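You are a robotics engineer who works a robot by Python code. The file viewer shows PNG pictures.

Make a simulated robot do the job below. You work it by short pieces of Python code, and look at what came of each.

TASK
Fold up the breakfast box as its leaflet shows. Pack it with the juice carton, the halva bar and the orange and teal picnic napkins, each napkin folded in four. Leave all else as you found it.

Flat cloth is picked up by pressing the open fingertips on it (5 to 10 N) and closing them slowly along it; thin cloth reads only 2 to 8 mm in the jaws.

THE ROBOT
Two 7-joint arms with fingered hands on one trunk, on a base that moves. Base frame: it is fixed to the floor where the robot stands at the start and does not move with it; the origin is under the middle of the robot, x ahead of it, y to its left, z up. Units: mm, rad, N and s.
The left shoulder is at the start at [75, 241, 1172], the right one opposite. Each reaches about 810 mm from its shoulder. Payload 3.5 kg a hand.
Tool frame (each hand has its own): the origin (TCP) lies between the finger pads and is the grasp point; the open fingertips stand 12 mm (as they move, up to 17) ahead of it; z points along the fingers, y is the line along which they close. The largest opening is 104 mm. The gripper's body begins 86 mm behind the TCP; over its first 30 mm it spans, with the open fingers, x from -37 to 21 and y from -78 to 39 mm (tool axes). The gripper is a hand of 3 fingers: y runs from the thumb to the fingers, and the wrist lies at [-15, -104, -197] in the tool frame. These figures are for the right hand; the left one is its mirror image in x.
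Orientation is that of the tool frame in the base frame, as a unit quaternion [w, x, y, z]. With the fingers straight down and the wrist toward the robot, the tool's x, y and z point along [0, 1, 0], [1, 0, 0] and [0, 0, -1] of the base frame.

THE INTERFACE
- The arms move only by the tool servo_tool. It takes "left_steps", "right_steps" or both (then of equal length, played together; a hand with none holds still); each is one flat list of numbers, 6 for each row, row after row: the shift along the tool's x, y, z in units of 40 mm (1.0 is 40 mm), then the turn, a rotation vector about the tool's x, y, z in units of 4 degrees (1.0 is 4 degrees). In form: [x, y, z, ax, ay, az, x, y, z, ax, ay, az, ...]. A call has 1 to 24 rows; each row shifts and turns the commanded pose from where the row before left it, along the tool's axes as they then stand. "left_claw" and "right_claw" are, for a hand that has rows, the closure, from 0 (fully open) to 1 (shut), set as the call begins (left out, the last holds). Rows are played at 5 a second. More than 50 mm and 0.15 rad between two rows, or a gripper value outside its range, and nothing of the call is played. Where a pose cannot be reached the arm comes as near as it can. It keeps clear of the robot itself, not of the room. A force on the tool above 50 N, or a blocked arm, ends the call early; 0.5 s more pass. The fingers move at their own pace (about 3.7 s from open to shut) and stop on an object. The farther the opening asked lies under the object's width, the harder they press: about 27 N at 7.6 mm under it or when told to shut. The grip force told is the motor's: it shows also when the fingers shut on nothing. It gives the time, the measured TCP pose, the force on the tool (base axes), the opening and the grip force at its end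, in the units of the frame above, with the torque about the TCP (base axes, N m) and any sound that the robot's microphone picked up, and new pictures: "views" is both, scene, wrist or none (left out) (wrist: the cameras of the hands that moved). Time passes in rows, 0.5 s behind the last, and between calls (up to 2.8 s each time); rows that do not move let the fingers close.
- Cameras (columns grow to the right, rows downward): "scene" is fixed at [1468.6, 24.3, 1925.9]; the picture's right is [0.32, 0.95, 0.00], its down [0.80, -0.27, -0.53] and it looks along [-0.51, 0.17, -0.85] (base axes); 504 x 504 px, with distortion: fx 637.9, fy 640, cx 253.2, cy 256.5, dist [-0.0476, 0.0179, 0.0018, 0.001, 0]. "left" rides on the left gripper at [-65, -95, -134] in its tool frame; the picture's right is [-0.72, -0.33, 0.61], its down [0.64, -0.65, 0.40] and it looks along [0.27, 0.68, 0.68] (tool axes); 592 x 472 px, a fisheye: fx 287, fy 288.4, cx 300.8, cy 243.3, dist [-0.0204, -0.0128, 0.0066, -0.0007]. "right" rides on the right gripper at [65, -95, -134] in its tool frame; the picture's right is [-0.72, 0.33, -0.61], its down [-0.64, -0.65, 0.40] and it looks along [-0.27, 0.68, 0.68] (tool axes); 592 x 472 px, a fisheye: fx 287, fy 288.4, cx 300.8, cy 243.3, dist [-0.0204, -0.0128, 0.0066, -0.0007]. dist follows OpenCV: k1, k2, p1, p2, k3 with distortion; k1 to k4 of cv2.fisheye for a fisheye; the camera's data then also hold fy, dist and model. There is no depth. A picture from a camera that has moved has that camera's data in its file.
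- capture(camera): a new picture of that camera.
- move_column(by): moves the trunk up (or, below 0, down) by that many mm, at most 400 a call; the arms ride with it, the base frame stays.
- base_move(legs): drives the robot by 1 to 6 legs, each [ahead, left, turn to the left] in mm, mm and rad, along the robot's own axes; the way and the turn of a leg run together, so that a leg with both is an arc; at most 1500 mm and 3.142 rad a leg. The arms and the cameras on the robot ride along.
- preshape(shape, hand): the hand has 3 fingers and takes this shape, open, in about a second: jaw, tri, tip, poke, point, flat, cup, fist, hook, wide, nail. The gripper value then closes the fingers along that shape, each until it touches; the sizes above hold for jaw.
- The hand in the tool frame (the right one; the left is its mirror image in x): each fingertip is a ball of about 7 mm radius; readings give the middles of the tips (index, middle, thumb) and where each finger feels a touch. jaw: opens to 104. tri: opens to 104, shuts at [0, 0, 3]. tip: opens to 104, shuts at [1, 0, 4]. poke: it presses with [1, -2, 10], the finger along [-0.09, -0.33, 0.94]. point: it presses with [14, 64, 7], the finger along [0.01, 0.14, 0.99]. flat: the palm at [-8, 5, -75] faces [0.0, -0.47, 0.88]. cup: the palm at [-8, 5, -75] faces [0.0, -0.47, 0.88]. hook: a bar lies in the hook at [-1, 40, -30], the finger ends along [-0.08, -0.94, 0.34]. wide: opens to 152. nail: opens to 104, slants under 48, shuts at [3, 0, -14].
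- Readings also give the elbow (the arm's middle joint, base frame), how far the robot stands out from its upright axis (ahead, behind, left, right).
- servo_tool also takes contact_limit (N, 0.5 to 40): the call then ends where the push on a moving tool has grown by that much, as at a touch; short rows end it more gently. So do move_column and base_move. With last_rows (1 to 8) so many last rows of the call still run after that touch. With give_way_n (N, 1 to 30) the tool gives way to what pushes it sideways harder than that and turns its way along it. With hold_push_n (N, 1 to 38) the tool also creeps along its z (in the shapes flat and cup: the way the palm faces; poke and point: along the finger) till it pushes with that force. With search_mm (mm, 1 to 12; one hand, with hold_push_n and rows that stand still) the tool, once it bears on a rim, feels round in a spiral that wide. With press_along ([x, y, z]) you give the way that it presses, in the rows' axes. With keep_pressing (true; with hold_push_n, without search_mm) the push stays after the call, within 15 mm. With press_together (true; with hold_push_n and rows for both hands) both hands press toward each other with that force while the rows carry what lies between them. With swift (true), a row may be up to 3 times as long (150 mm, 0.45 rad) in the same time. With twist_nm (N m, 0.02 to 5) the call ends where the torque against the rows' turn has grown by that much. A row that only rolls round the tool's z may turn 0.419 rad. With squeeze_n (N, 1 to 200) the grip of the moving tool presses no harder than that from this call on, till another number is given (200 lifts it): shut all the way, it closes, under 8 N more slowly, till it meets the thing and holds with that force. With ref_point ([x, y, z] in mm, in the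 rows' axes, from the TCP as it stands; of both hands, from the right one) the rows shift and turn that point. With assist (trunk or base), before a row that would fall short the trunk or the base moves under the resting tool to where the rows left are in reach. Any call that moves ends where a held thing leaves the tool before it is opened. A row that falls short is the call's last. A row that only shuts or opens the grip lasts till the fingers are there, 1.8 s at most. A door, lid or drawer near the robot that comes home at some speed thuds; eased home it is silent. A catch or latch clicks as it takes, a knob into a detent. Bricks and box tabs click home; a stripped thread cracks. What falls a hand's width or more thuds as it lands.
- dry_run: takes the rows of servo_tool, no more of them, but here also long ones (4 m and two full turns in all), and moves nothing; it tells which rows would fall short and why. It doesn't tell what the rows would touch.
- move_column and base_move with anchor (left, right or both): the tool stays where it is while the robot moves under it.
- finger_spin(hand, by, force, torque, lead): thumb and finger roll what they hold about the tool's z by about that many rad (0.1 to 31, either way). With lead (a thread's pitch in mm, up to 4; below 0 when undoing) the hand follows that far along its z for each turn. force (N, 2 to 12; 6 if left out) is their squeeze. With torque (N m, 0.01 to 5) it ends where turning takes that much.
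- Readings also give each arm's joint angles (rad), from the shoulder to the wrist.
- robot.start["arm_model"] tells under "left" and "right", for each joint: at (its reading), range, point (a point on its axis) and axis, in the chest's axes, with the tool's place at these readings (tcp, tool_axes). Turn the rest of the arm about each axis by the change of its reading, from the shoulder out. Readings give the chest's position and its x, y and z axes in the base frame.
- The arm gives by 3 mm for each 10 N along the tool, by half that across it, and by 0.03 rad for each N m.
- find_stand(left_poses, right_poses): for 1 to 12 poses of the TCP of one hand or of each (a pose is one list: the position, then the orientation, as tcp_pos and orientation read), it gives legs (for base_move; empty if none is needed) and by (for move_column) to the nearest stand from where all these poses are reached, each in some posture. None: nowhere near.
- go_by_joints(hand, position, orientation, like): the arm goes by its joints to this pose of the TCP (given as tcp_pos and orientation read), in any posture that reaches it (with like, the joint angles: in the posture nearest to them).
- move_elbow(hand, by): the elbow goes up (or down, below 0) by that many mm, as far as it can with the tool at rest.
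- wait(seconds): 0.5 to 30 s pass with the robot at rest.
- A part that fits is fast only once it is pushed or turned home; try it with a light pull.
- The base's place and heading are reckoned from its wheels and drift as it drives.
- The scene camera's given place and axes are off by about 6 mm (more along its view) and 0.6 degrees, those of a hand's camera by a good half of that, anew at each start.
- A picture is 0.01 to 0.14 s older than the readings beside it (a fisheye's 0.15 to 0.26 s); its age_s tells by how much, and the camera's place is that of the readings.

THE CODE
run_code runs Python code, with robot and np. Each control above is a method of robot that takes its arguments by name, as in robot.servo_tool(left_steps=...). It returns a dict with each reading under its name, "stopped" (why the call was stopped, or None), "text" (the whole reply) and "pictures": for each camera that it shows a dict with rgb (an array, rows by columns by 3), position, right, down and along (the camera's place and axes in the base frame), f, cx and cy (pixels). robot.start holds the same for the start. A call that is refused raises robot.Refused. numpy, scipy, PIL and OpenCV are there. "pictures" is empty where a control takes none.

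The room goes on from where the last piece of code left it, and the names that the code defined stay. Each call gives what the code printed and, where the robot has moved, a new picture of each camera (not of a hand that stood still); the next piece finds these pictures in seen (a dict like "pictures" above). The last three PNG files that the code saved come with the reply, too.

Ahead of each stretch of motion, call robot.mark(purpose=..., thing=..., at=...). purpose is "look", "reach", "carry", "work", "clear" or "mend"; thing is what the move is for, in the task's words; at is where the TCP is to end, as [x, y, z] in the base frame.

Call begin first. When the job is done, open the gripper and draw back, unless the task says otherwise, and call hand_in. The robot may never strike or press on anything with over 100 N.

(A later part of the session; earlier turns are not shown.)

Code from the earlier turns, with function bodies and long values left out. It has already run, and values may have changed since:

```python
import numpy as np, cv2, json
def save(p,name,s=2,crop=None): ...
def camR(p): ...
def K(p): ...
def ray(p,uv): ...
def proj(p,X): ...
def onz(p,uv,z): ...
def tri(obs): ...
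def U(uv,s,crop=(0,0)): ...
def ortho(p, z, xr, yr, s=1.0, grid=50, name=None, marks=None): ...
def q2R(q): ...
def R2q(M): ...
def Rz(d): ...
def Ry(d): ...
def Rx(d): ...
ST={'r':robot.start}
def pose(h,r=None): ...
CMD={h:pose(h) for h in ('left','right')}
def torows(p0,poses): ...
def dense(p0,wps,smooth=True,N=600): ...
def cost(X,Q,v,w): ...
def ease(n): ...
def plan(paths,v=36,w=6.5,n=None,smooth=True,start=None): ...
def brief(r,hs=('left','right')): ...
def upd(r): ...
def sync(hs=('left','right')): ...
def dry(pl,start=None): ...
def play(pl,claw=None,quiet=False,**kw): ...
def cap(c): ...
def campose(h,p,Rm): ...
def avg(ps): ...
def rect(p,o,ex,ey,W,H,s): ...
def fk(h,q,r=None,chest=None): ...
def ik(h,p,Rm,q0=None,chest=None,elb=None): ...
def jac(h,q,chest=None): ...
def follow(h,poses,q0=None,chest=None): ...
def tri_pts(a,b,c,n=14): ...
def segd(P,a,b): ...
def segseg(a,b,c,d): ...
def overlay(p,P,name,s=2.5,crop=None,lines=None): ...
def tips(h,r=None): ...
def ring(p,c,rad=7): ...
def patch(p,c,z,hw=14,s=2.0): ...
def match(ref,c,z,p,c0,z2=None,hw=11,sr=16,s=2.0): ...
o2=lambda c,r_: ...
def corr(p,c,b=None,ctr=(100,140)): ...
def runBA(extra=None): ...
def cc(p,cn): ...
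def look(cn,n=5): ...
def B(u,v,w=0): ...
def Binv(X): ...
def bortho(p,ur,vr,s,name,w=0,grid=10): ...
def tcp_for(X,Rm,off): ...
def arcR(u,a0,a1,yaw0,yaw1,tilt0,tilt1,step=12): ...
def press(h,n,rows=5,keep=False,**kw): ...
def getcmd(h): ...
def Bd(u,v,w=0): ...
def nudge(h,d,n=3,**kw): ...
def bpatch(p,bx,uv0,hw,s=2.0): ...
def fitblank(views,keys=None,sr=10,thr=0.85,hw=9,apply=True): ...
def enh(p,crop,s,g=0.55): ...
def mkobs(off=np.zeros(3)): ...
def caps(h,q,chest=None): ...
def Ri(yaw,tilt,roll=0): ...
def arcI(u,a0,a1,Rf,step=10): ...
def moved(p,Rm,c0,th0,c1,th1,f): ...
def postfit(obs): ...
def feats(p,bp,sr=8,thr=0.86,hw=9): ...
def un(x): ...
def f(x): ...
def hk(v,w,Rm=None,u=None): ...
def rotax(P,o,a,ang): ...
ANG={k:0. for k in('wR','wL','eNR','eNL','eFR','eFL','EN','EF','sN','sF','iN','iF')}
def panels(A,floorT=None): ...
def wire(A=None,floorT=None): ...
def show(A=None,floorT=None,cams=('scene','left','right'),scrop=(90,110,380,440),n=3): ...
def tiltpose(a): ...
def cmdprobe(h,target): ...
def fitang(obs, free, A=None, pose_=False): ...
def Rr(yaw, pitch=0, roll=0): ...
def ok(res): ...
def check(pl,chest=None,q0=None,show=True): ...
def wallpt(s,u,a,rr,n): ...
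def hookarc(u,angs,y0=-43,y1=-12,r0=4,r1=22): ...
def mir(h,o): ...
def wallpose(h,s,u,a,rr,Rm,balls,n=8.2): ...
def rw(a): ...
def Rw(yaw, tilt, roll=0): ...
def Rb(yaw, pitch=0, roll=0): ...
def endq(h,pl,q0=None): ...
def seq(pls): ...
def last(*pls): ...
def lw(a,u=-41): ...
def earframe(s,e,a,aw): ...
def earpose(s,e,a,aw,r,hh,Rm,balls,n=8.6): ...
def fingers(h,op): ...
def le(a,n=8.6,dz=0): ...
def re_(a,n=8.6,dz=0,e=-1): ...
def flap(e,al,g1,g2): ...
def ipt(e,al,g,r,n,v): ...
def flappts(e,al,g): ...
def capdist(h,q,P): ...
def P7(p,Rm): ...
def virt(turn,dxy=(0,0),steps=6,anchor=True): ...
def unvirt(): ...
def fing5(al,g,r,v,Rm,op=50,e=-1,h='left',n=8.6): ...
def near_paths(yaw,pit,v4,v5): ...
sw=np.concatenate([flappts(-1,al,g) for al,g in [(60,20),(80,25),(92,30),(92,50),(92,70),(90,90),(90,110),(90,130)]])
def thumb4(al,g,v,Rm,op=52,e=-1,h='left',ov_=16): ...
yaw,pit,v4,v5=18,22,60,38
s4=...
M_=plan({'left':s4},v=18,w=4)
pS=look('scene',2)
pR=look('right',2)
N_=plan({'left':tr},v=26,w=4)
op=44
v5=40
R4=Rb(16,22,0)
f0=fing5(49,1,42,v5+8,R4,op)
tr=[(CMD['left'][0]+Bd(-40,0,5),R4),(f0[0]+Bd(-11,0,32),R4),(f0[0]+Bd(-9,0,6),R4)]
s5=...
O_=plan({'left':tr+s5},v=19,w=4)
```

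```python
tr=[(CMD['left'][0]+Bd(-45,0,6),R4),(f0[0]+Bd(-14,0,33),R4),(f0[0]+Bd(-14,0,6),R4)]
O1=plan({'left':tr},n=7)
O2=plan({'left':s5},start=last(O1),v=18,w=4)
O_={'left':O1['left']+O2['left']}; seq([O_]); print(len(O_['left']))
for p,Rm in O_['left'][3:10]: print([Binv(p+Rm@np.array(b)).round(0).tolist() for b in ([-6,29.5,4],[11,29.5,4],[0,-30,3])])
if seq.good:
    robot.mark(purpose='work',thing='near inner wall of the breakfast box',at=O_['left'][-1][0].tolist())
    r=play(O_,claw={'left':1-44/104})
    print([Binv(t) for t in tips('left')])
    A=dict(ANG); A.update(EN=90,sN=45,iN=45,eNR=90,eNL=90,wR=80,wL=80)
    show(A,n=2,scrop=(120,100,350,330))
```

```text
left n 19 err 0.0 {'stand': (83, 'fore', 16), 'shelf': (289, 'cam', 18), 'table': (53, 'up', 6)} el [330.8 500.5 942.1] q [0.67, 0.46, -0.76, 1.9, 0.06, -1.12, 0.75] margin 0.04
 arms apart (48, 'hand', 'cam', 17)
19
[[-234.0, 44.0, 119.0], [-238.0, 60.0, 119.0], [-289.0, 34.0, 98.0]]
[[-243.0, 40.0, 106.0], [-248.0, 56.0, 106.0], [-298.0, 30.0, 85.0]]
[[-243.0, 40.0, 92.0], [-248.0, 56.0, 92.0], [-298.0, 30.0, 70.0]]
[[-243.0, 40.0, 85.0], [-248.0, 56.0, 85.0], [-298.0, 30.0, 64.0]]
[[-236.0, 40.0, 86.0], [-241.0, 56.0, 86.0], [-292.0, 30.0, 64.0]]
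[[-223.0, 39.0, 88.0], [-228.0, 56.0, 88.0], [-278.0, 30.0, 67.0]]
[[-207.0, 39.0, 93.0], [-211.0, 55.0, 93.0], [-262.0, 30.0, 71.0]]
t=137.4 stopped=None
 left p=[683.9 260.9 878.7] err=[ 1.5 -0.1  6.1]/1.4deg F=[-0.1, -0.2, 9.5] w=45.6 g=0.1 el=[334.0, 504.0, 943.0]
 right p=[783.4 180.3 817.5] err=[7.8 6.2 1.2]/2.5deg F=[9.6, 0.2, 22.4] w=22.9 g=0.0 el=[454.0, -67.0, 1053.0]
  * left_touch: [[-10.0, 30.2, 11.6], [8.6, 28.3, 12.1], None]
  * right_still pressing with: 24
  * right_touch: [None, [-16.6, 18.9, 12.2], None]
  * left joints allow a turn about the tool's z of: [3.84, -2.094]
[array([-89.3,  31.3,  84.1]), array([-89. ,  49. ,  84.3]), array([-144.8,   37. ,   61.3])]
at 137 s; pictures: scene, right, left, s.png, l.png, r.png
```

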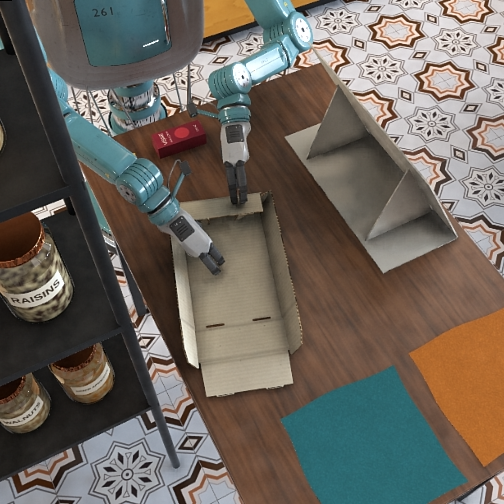

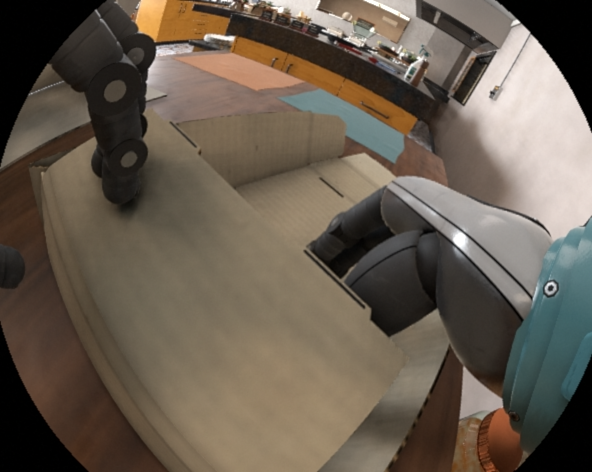

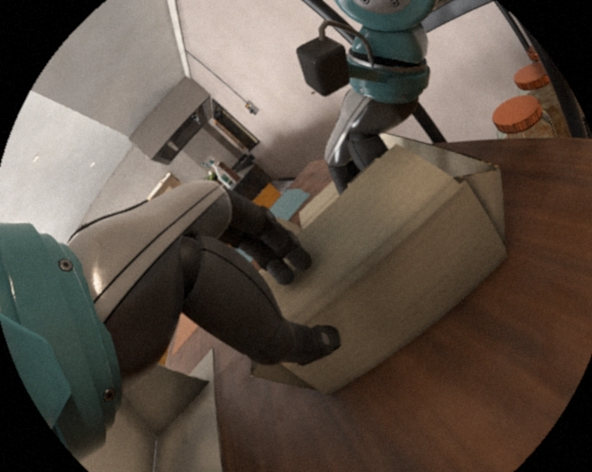

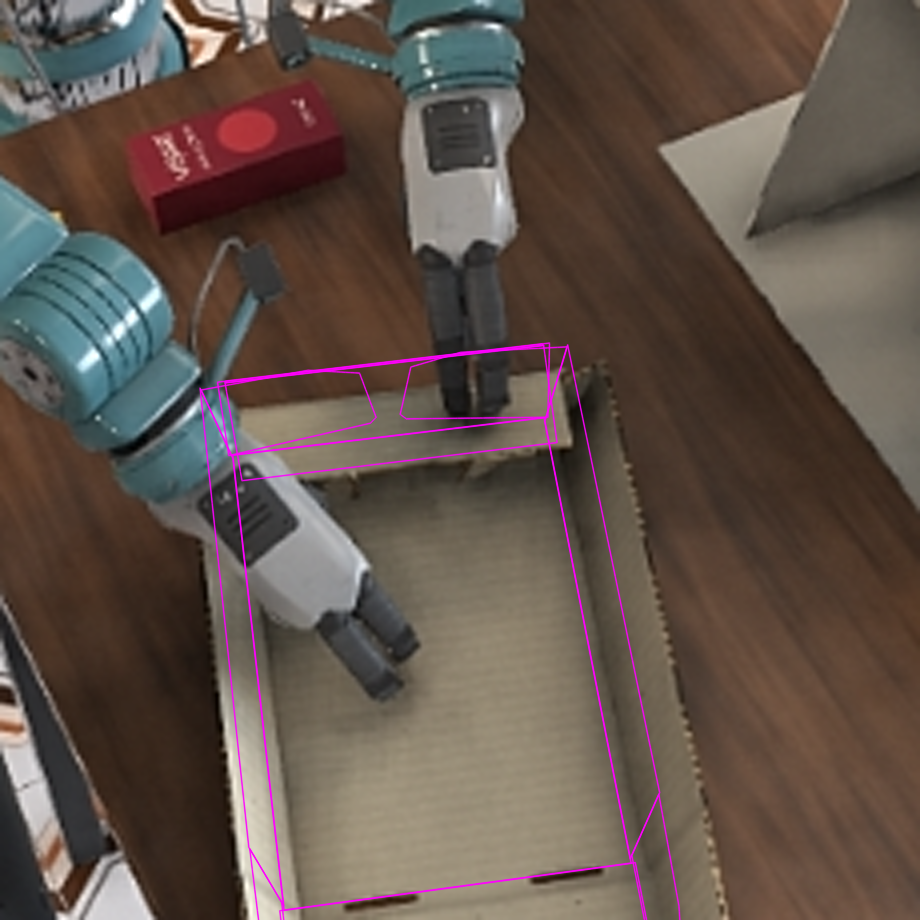

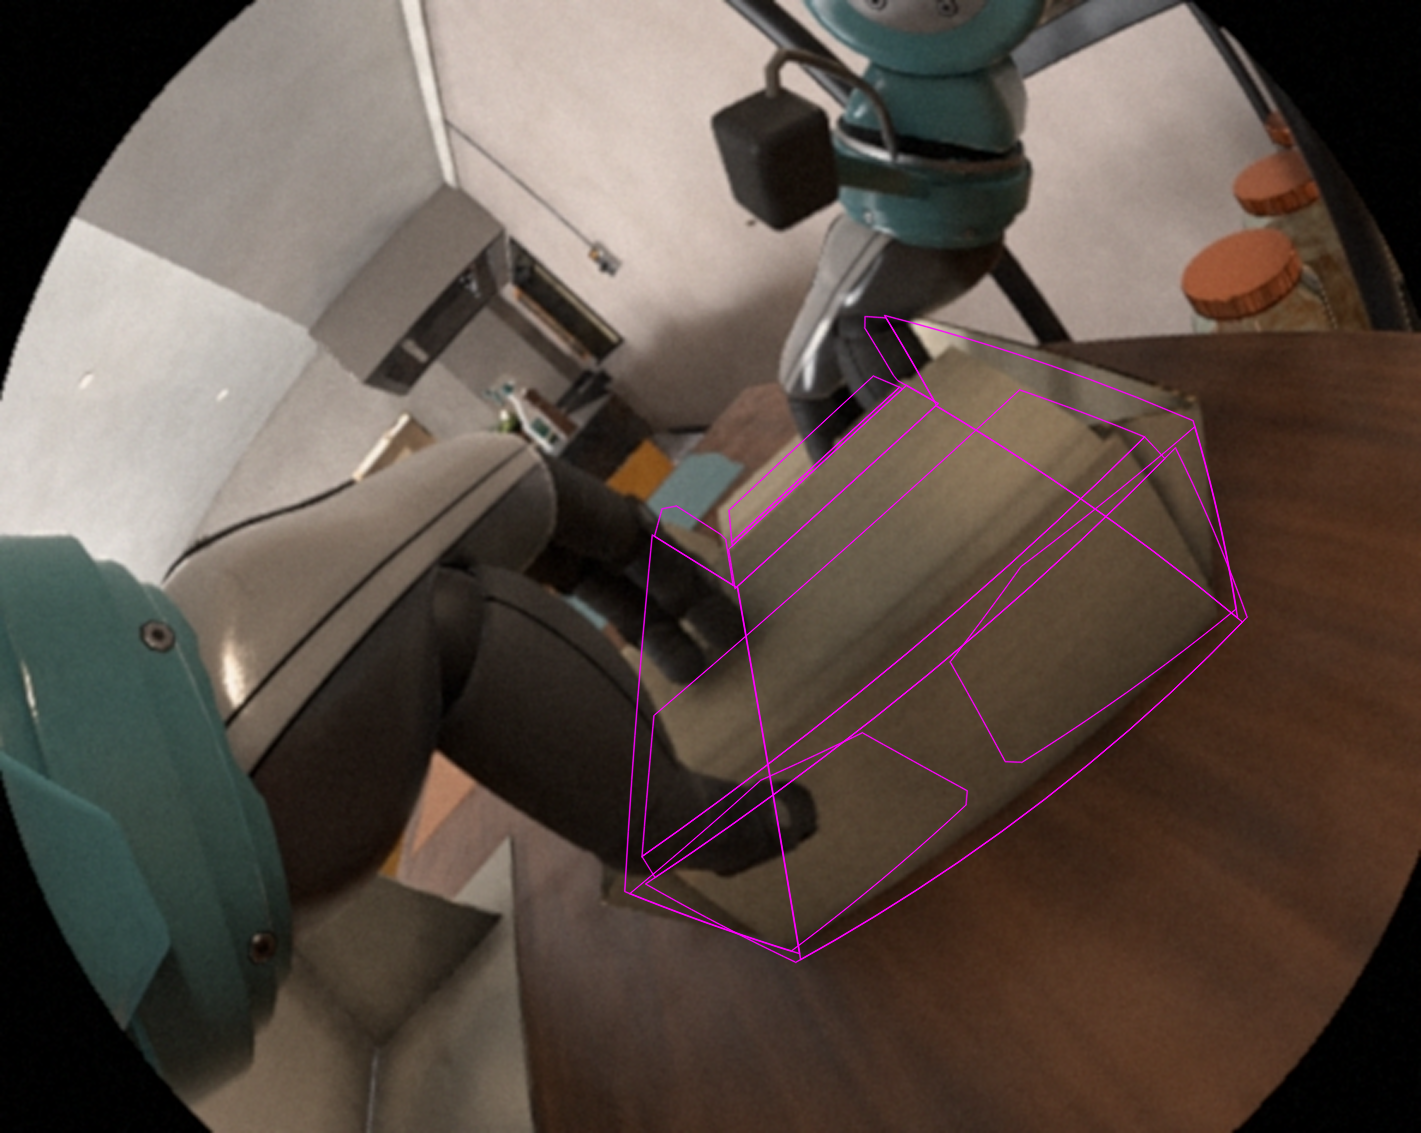

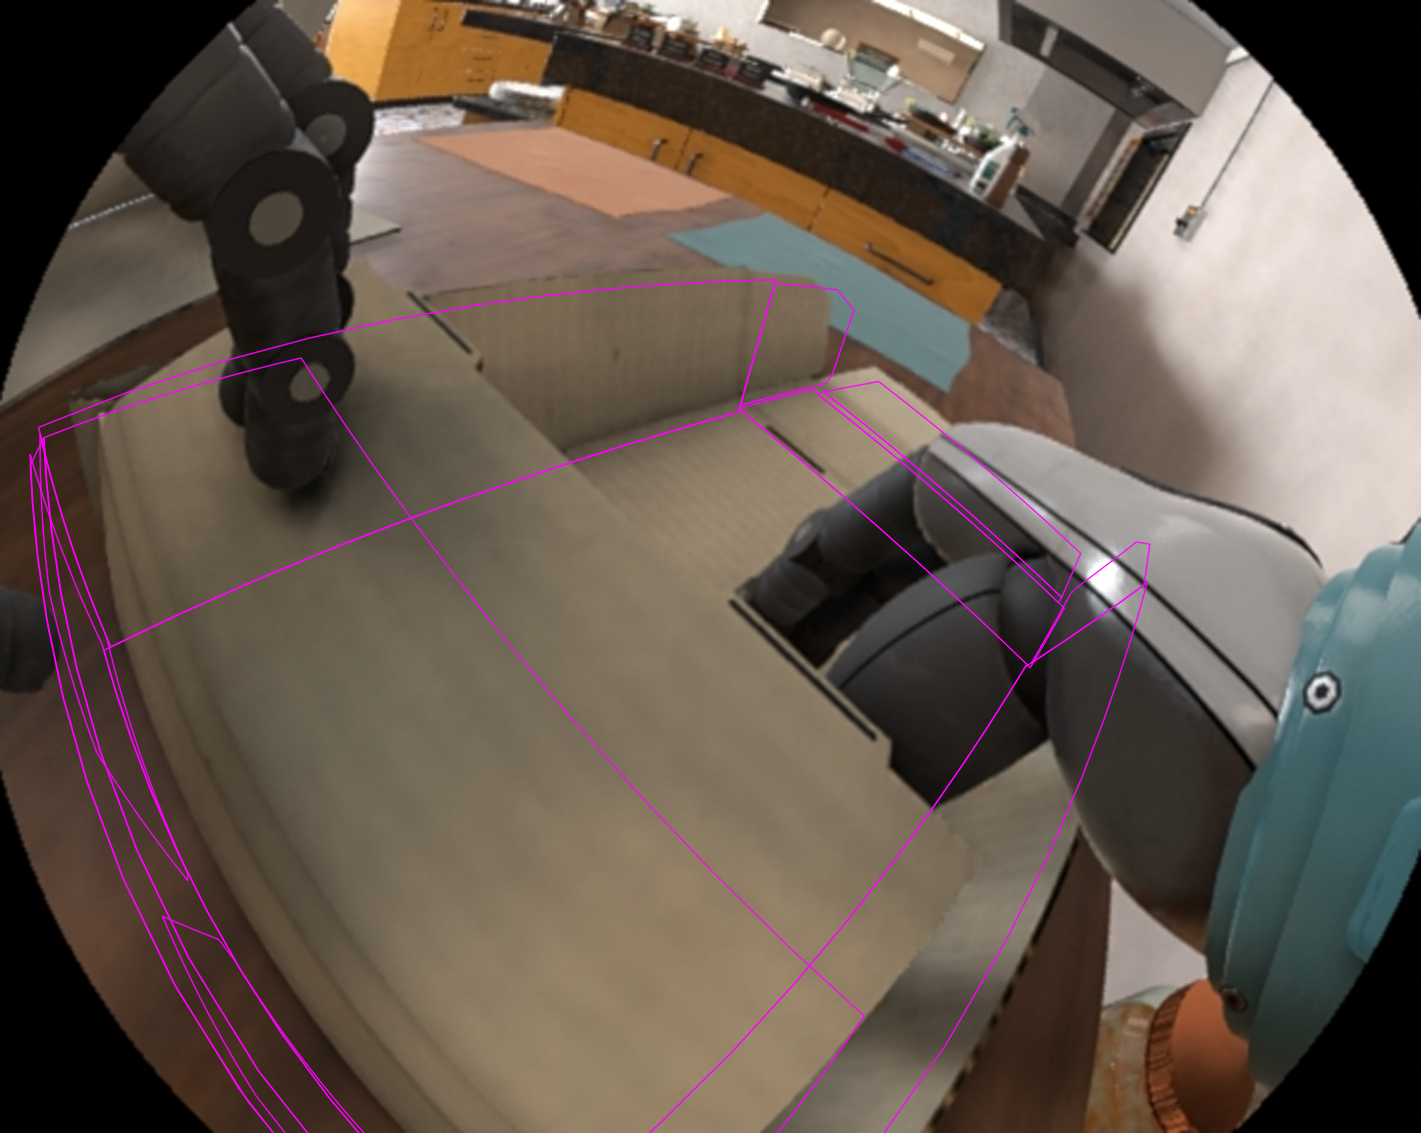

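```python
pS=look('scene',4); pL=look('left',3); pR=look('right',3)
fitblank([pS,pR],keys=['sFL0','sFL1','sFR0','sFR1','cFL','cFR','iFL','iFR'],sr=14)
save(pS,'s.png',10,crop=(165,175,285,255))
save(pL,'l.png',5,crop=(330,110,540,290))
save(pR,'r.png',3,crop=(0,80,440,472))
print([Binv(t) for t in tips('left')],[Binv(t) for t in tips('right')])
```

```text
fit n=8 [804.45, 207.37, -9.23] med res 0.23
[array([-98.4,  26.8,  84.1]), array([-97.9,  44.5,  84.3]), array([-153.8,   33.2,   61.3])] [array([ -3. , -16.7,  14.8]), array([  8.1, -31. ,   8. ]), array([-33.5, -36.3,   9.9])]
at 137 s; pictures: s.png, l.png, r.png
```

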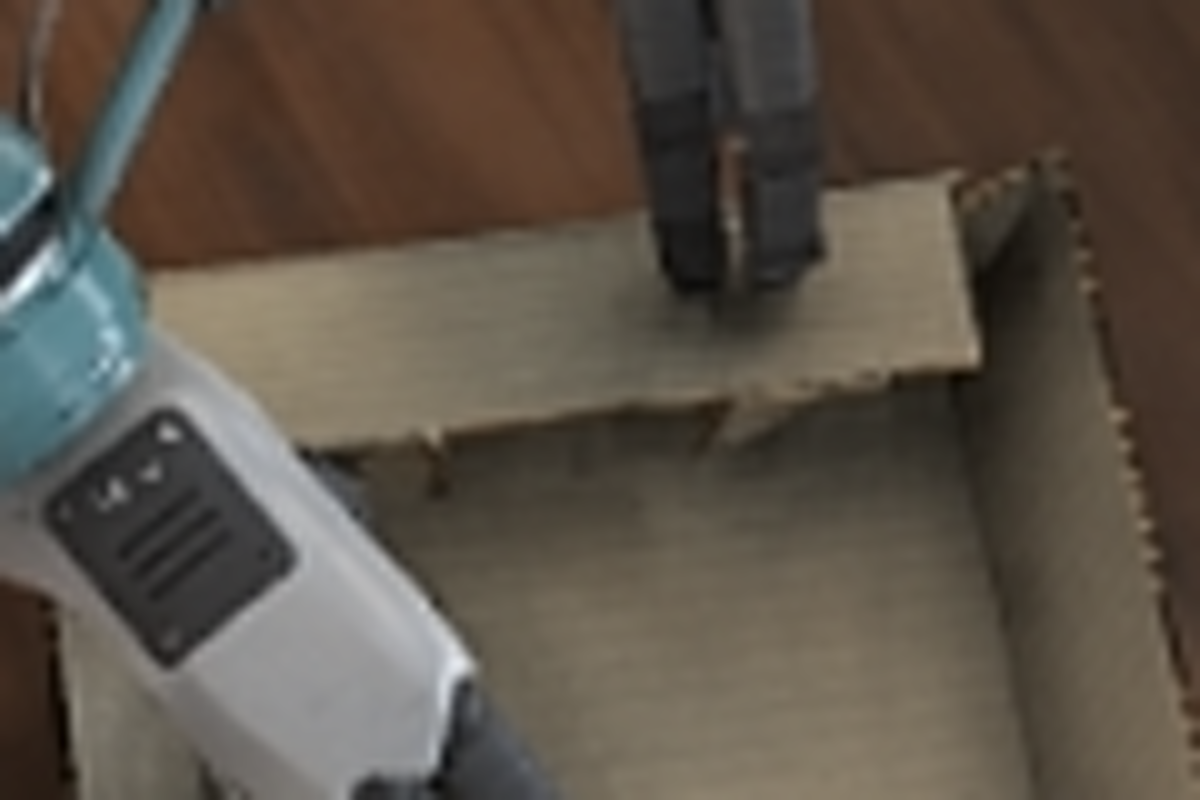

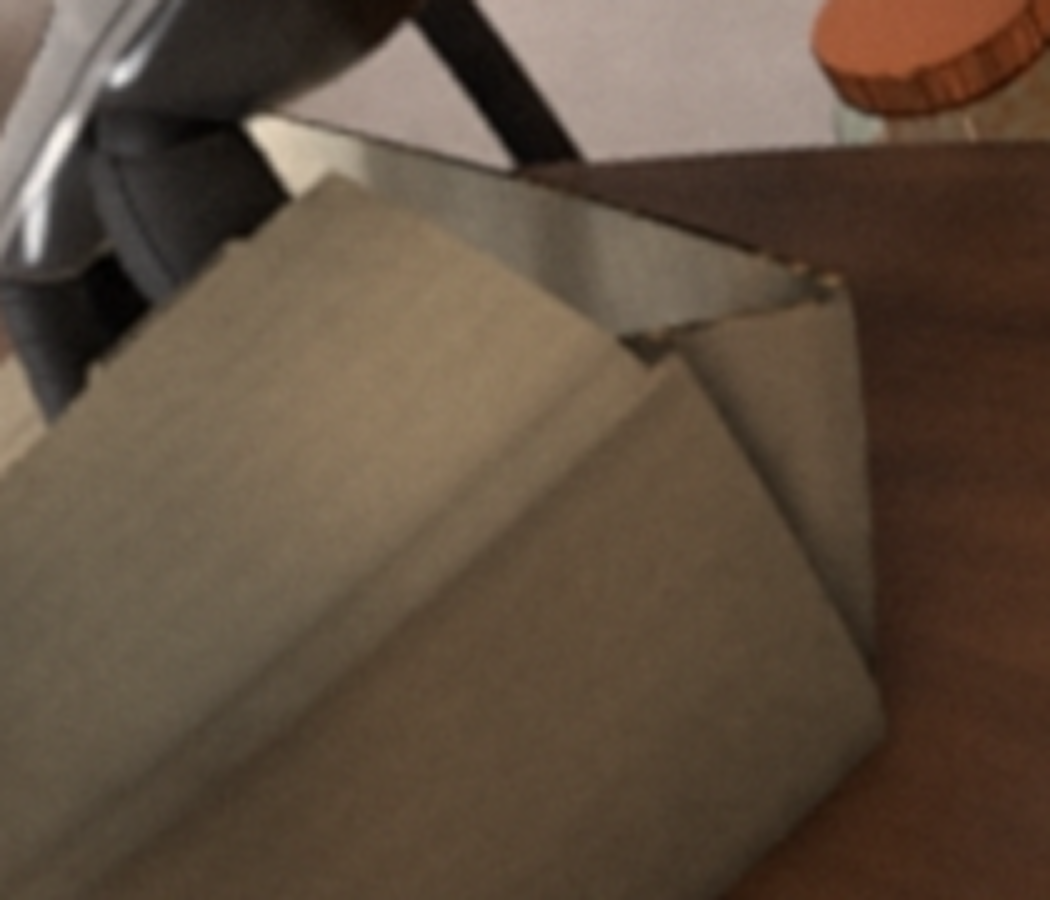

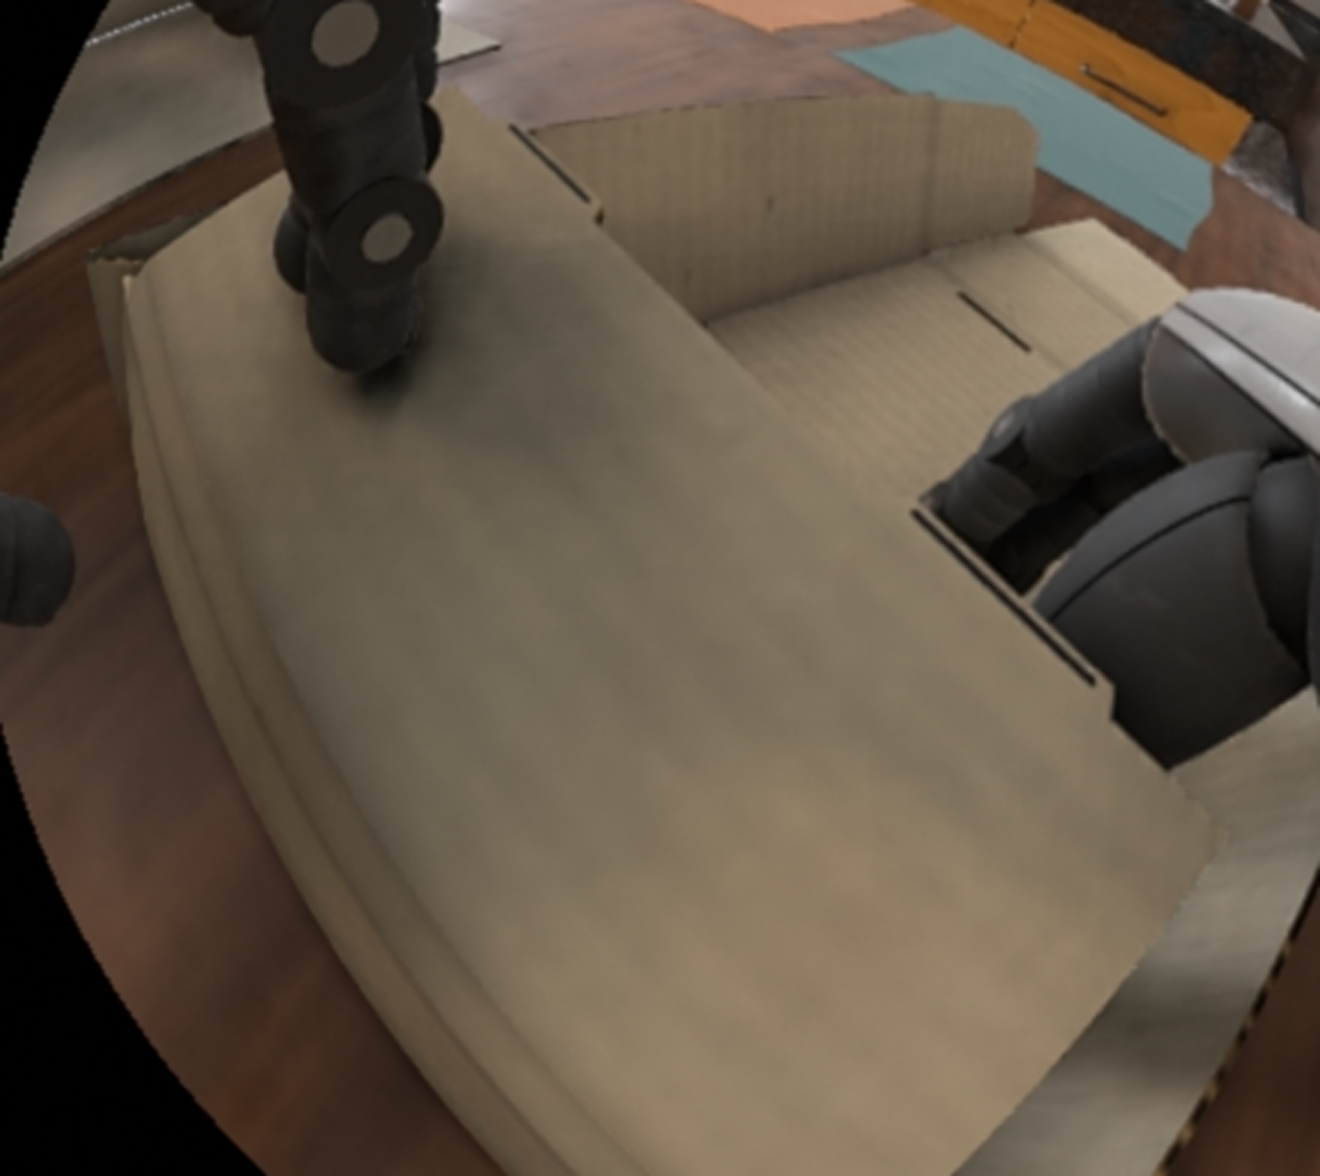

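```python
Z={k:0 for k in ANG}; P=panels(Z)
for k in ('EN','iN','wR','wL','eNL'): print(k,[Binv(x).round(0).tolist() for x in P[k]])
cl,cr_,cs=(330,110),(0,80),(165,175)
obs=[(pL,'iN',1,U((333,172),5,cl)),(pL,'EN',1,U((680,352),5,cl)),(pL,'wR',3,U((845,275),5,cl)),
     (pR,'iN',2,U((452,82),3,cr_)),(pR,'iN',1,U((1228,830),3,cr_)),(pR,'EN',2,U((128,278),3,cr_)),(pR,'wL',3,U((90,255),3,cr_)),
     (pS,'iN',2,U((978,368),10,cs)),(pS,'EN',2,U((955,172),10,cs)),(pS,'wL',3,U((1060,152),10,cs)),
     (pS,'eNL',2,U((718,447),10,cs)),(pS,'eNR',2,U((440,495),10,cs))]
A=dict(ANG); A.update(EN=100,sN=30,iN=30,eNR=120,eNL=120,wR=70,wL=70)
A2=fitang(obs,['EN','sN','iN','wR','wL','eNL','eNR'],A)
print(A2)
```

```text
EN [[-138.0, -88.0, -1.0], [-203.0, -88.0, -1.0], [-203.0, 88.0, -1.0], [-138.0, 88.0, -1.0]]
iN [[-210.0, -84.0, -1.0], [-274.0, -81.0, -1.0], [-273.0, 81.0, -1.0], [-210.0, 84.0, -1.0]]
wR [[-136.0, -86.0, -1.0], [136.0, -86.0, -1.0], [136.0, -152.0, -1.0], [-136.0, -152.0, -1.0]]
wL [[-136.0, 86.0, -1.0], [136.0, 86.0, -1.0], [136.0, 152.0, -1.0], [-136.0, 152.0, -1.0]]
eNL [[-136.0, 90.0, -1.0], [-214.0, 90.0, -1.0], [-218.0, 94.0, -1.0], [-217.0, 134.0, -1.0], [-193.0, 146.0, -1.0], [-136.0, 150.0, -1.0]]
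{'EN': np.float64(99.9), 'sN': np.float64(36.6), 'iN': np.float64(24.9), 'wR': np.float64(66.7), 'wL': np.float64(65.7), 'eNL': np.float64(126.6), 'eNR': np.float64(126.8)} res [-0.2, -0.7, -0.5, 1.5, 0.1, 0.6, 1.5, 0.9, 1.0, 2.0, -0.1, 1.1, -1.7, -2.5, 0.2, -0.6, 0.2, 0.8, 0.6, -0.7, -0.8, 0.7, -0.2, -0.1] [804.5 207.4 802.8] -9.23
{'wR': np.float64(66.74028573512598), 'wL': np.float64(65.73295542802704), 'eNR': np.float64(126.82743614112518), 'eNL': np.float64(126.56010363481967), 'eFR': 0.0, 'eFL': 0.0, 'EN': np.float64(99.89458756152999), 'EF': 0.0, 'sN': np.float64(36.58812710210115), 'sF': 0.0, 'iN': np.float64(24.88433343579967), 'iF': 0.0}
at 137 s; pictures: none, as the robot has not moved
```

```python
ANG.update(A2)
Rm=Rb(0,22,0); op=44; v5=36
FB=np.array([2.5,29.5,4])
wp=[(tcp_for(B(-104,v5,98),Rm,FB),Rm),(tcp_for(B(-130,v5,114),Rm,FB),Rm),fing5(72,18,49,v5,Rm,op)]
P_=plan({'left':wp},v=18,w=4); seq([P_])
if seq.good:
    robot.mark(purpose='mend',thing='near inner wall of the breakfast box',at=wp[-1][0].tolist())
    r=play(P_)
    pS=look('scene',3); pL=look('left',3); pR=look('right',3)
    fitblank([pS,pR],keys=['sFL0','sFL1','sFR0','sFR1','cFL','cFR','iFL','iFR'],sr=14)
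    print([Binv(t) for t in tips('left')])
    A=dict(ANG); A.update(EN=72,sN=9,iN=9,eNR=75,eNL=75,wR=68,wL=70)
    show(A,n=2,scrop=(140,130,320,280))
```

```text
left n 7 err 0.0 {'stand': (80, 'fore', 1), 'shelf': (288, 'cam', 0), 'table': (88, 'up', 6)} el [309.1 528.8 943.6] q [0.6, 0.57, -0.74, 2.23, 0.05, -1.34, 0.8] margin 0.28
 arms apart (48, 'hand', 'cam', 0)
t=139.2 stopped=None
 left p=[615.6 272.2 911.2] err=[-0.   0.2 -0.6]/0.5deg F=[0.5, 0.0, 0.3] w=43.1 g=0.0 el=[308.0, 527.0, 940.0]
 right p=[779.1 179.7 815.1] err=[ 3.5  5.6 -1.2]/0.9deg F=[-0.3, -4.1, 24.4] w=21.1 g=0.6 el=[454.0, -66.0, 1053.0]
  * left_touch: [None, [10.9, 48.9, -3.5], None]
  * right_still pressing with: 24
  * right_touch: [None, [-14.8, 10.2, 8.3], [-5.0, -15.6, 10.2]]
  * left joints allow a turn about the tool's z of: [4.363, -1.396]
fit n=9 [804.95, 207.24, -9.19] med res 0.05
[array([-169.1,   28. ,  115.2]), array([-168.6,   44.8,  115.4]), array([-223.8,   33.2,   94.2])]
at 139 s; pictures: scene, right, left, s.png, l.png, r.png
```

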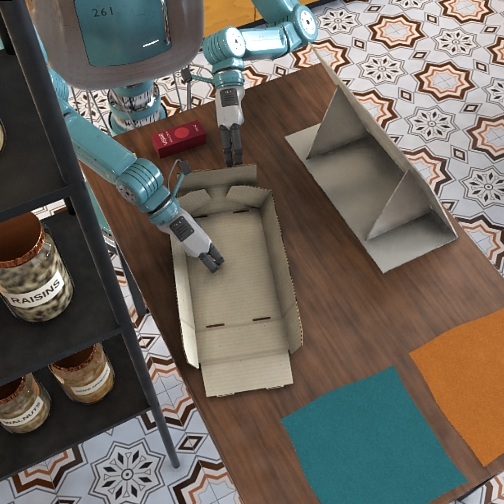

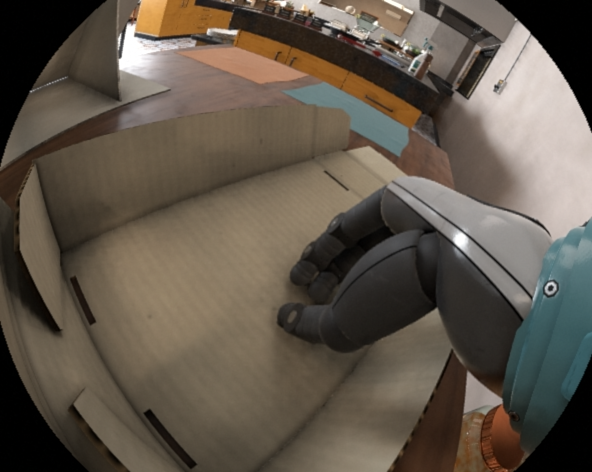

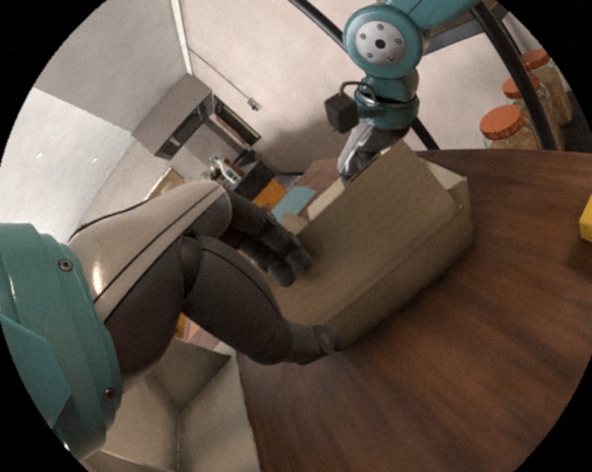

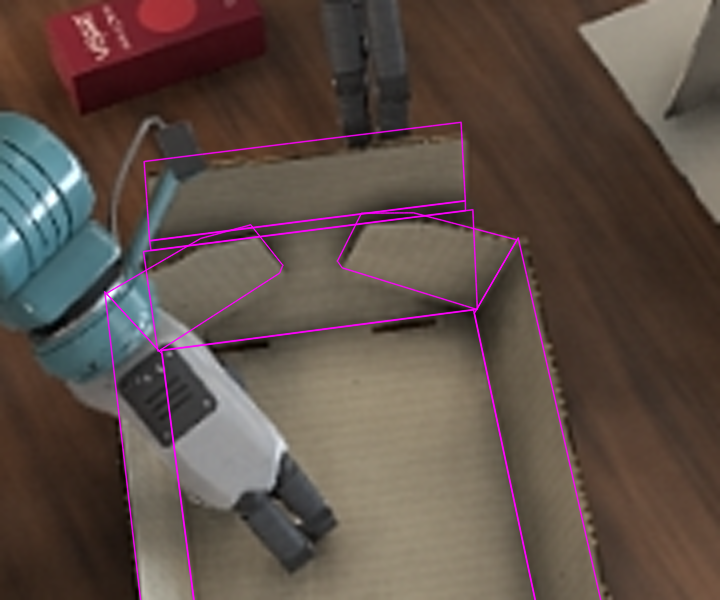

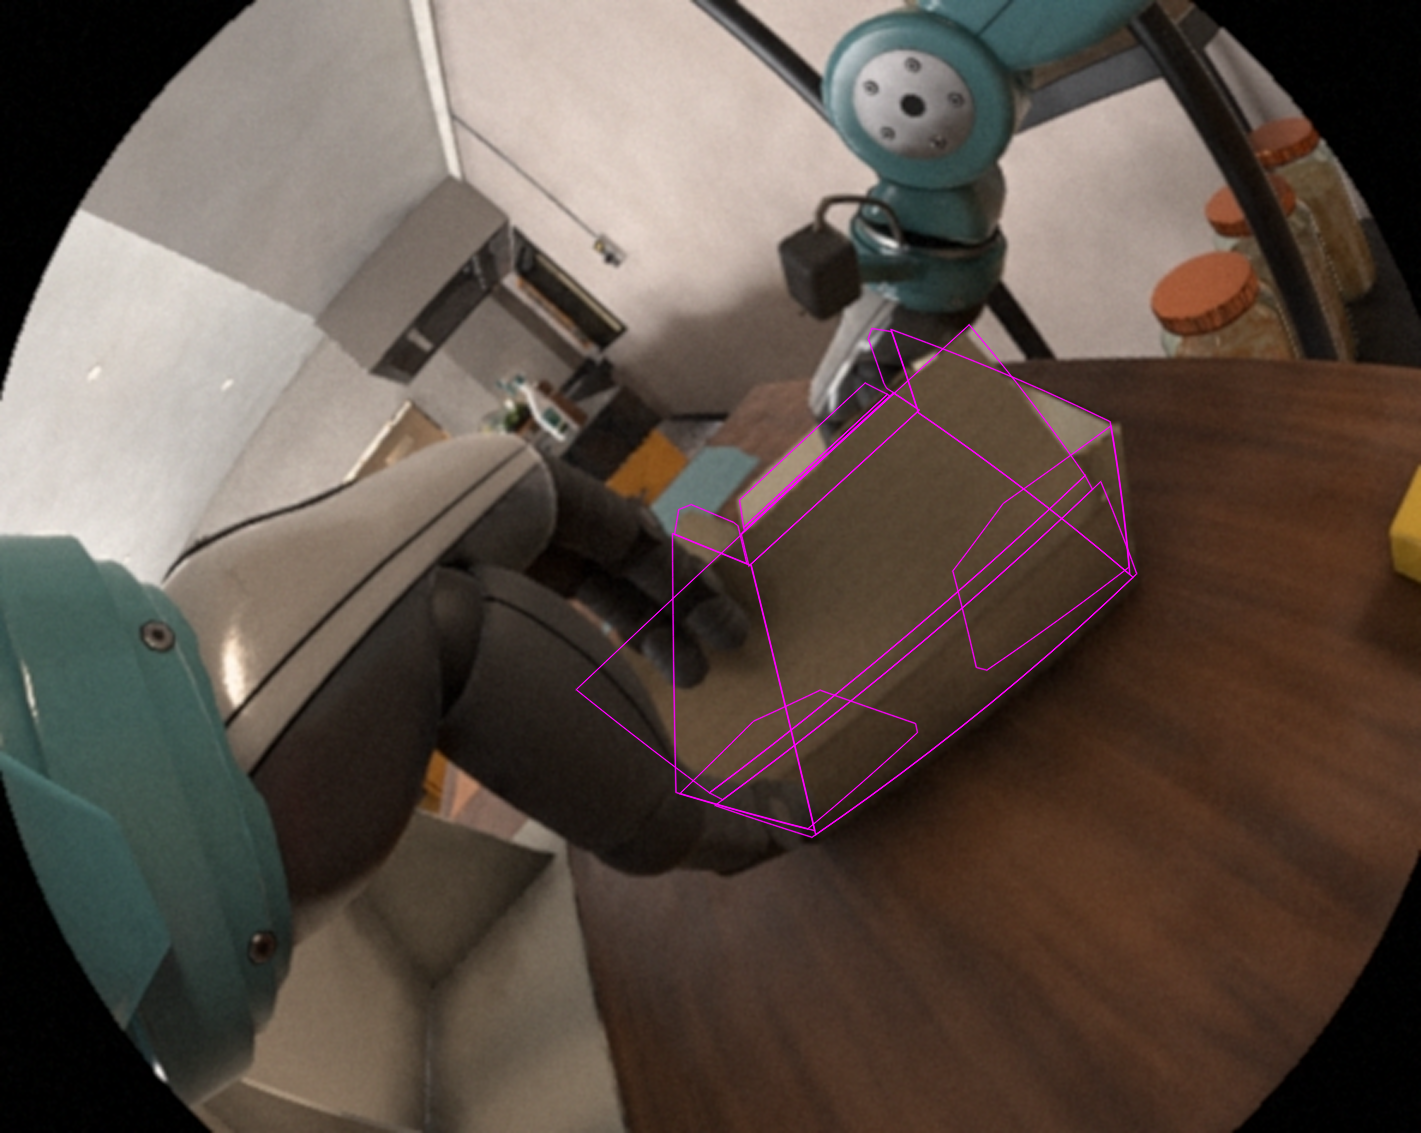

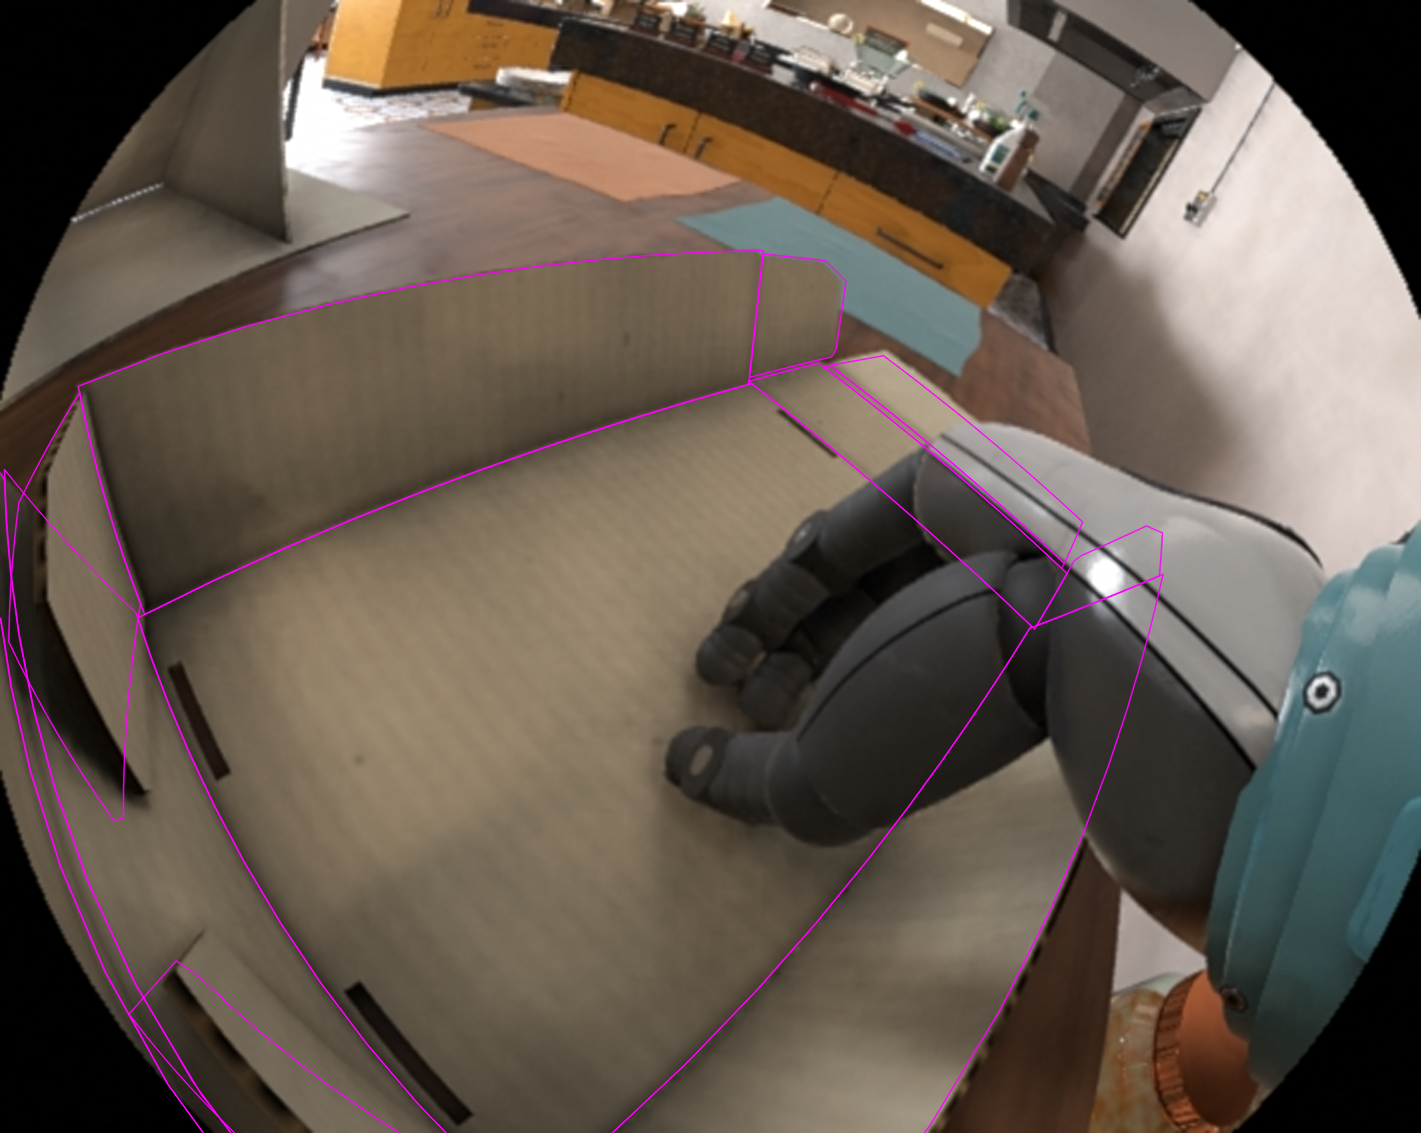

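```python
wp=[fing5(al,g,r_,v5,Rm,op) for al,g,r_ in [(76,32,46),(81,48,46),(83,62,45),(84,77,44),(85,93,43)]]
Q_=plan({'left':wp},v=14,w=4); seq([Q_])
if seq.good:
    robot.mark(purpose='work',thing='near inner wall of the breakfast box',at=wp[-1][0].tolist())
    r=play(Q_)
    pS=look('scene',3); pL=look('left',3); pR=look('right',3)
    fitblank([pS,pR],keys=['sFL0','sFL1','sFR0','sFR1','cFL','cFR','iFL','iFR'],sr=14)
    print([Binv(t) for t in tips('left')])
    A=dict(ANG); A.update(EN=86,sN=46,iN=46,eNR=100,eNL=100,wR=84,wL=84)
    show(A,n=2,scrop=(140,130,320,280))
```

```text
left n 9 err 0.0 {'stand': (83, 'fore', 5), 'shelf': (285, 'cam', 8), 'table': (86, 'up', 0)} el [334.3 497.3 942.2] q [0.68, 0.45, -0.76, 1.89, 0.05, -1.13, 0.75] margin 0.30
 arms apart (48, 'hand', 'cam', 7)
t=141.5 stopped=None
 left p=[686.8 260.1 880.3] err=[ 0.2 -0.2  6.2]/1.4deg F=[-2.2, 0.9, 10.6] w=45.6 g=0.0 el=[336.0, 498.0, 942.0]
 right p=[778.7 179.6 815.1] err=[ 3.1  5.5 -1.2]/1.0deg F=[1.1, -4.1, 23.0] w=20.5 g=1.4 el=[454.0, -65.0, 1053.0]
  * left_touch: [[-10.2, 31.0, 11.0], [8.3, 27.3, 11.5], None]
  * right_still pressing with: 24
  * right_touch: [None, [-15.4, 12.5, 9.1], [-5.2, -14.0, 10.2]]
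  * left joints allow a turn about the tool's z of: [3.84, -2.269]
fit n=9 [804.91, 206.93, -9.14] med res 0.27
[array([-97.5,  27.1,  86.5]), array([-96.7,  44.6,  86.1]), array([-151.3,   33.1,   62.9])]
at 141 s; pictures: scene, left, s.png, l.png, r.png
```

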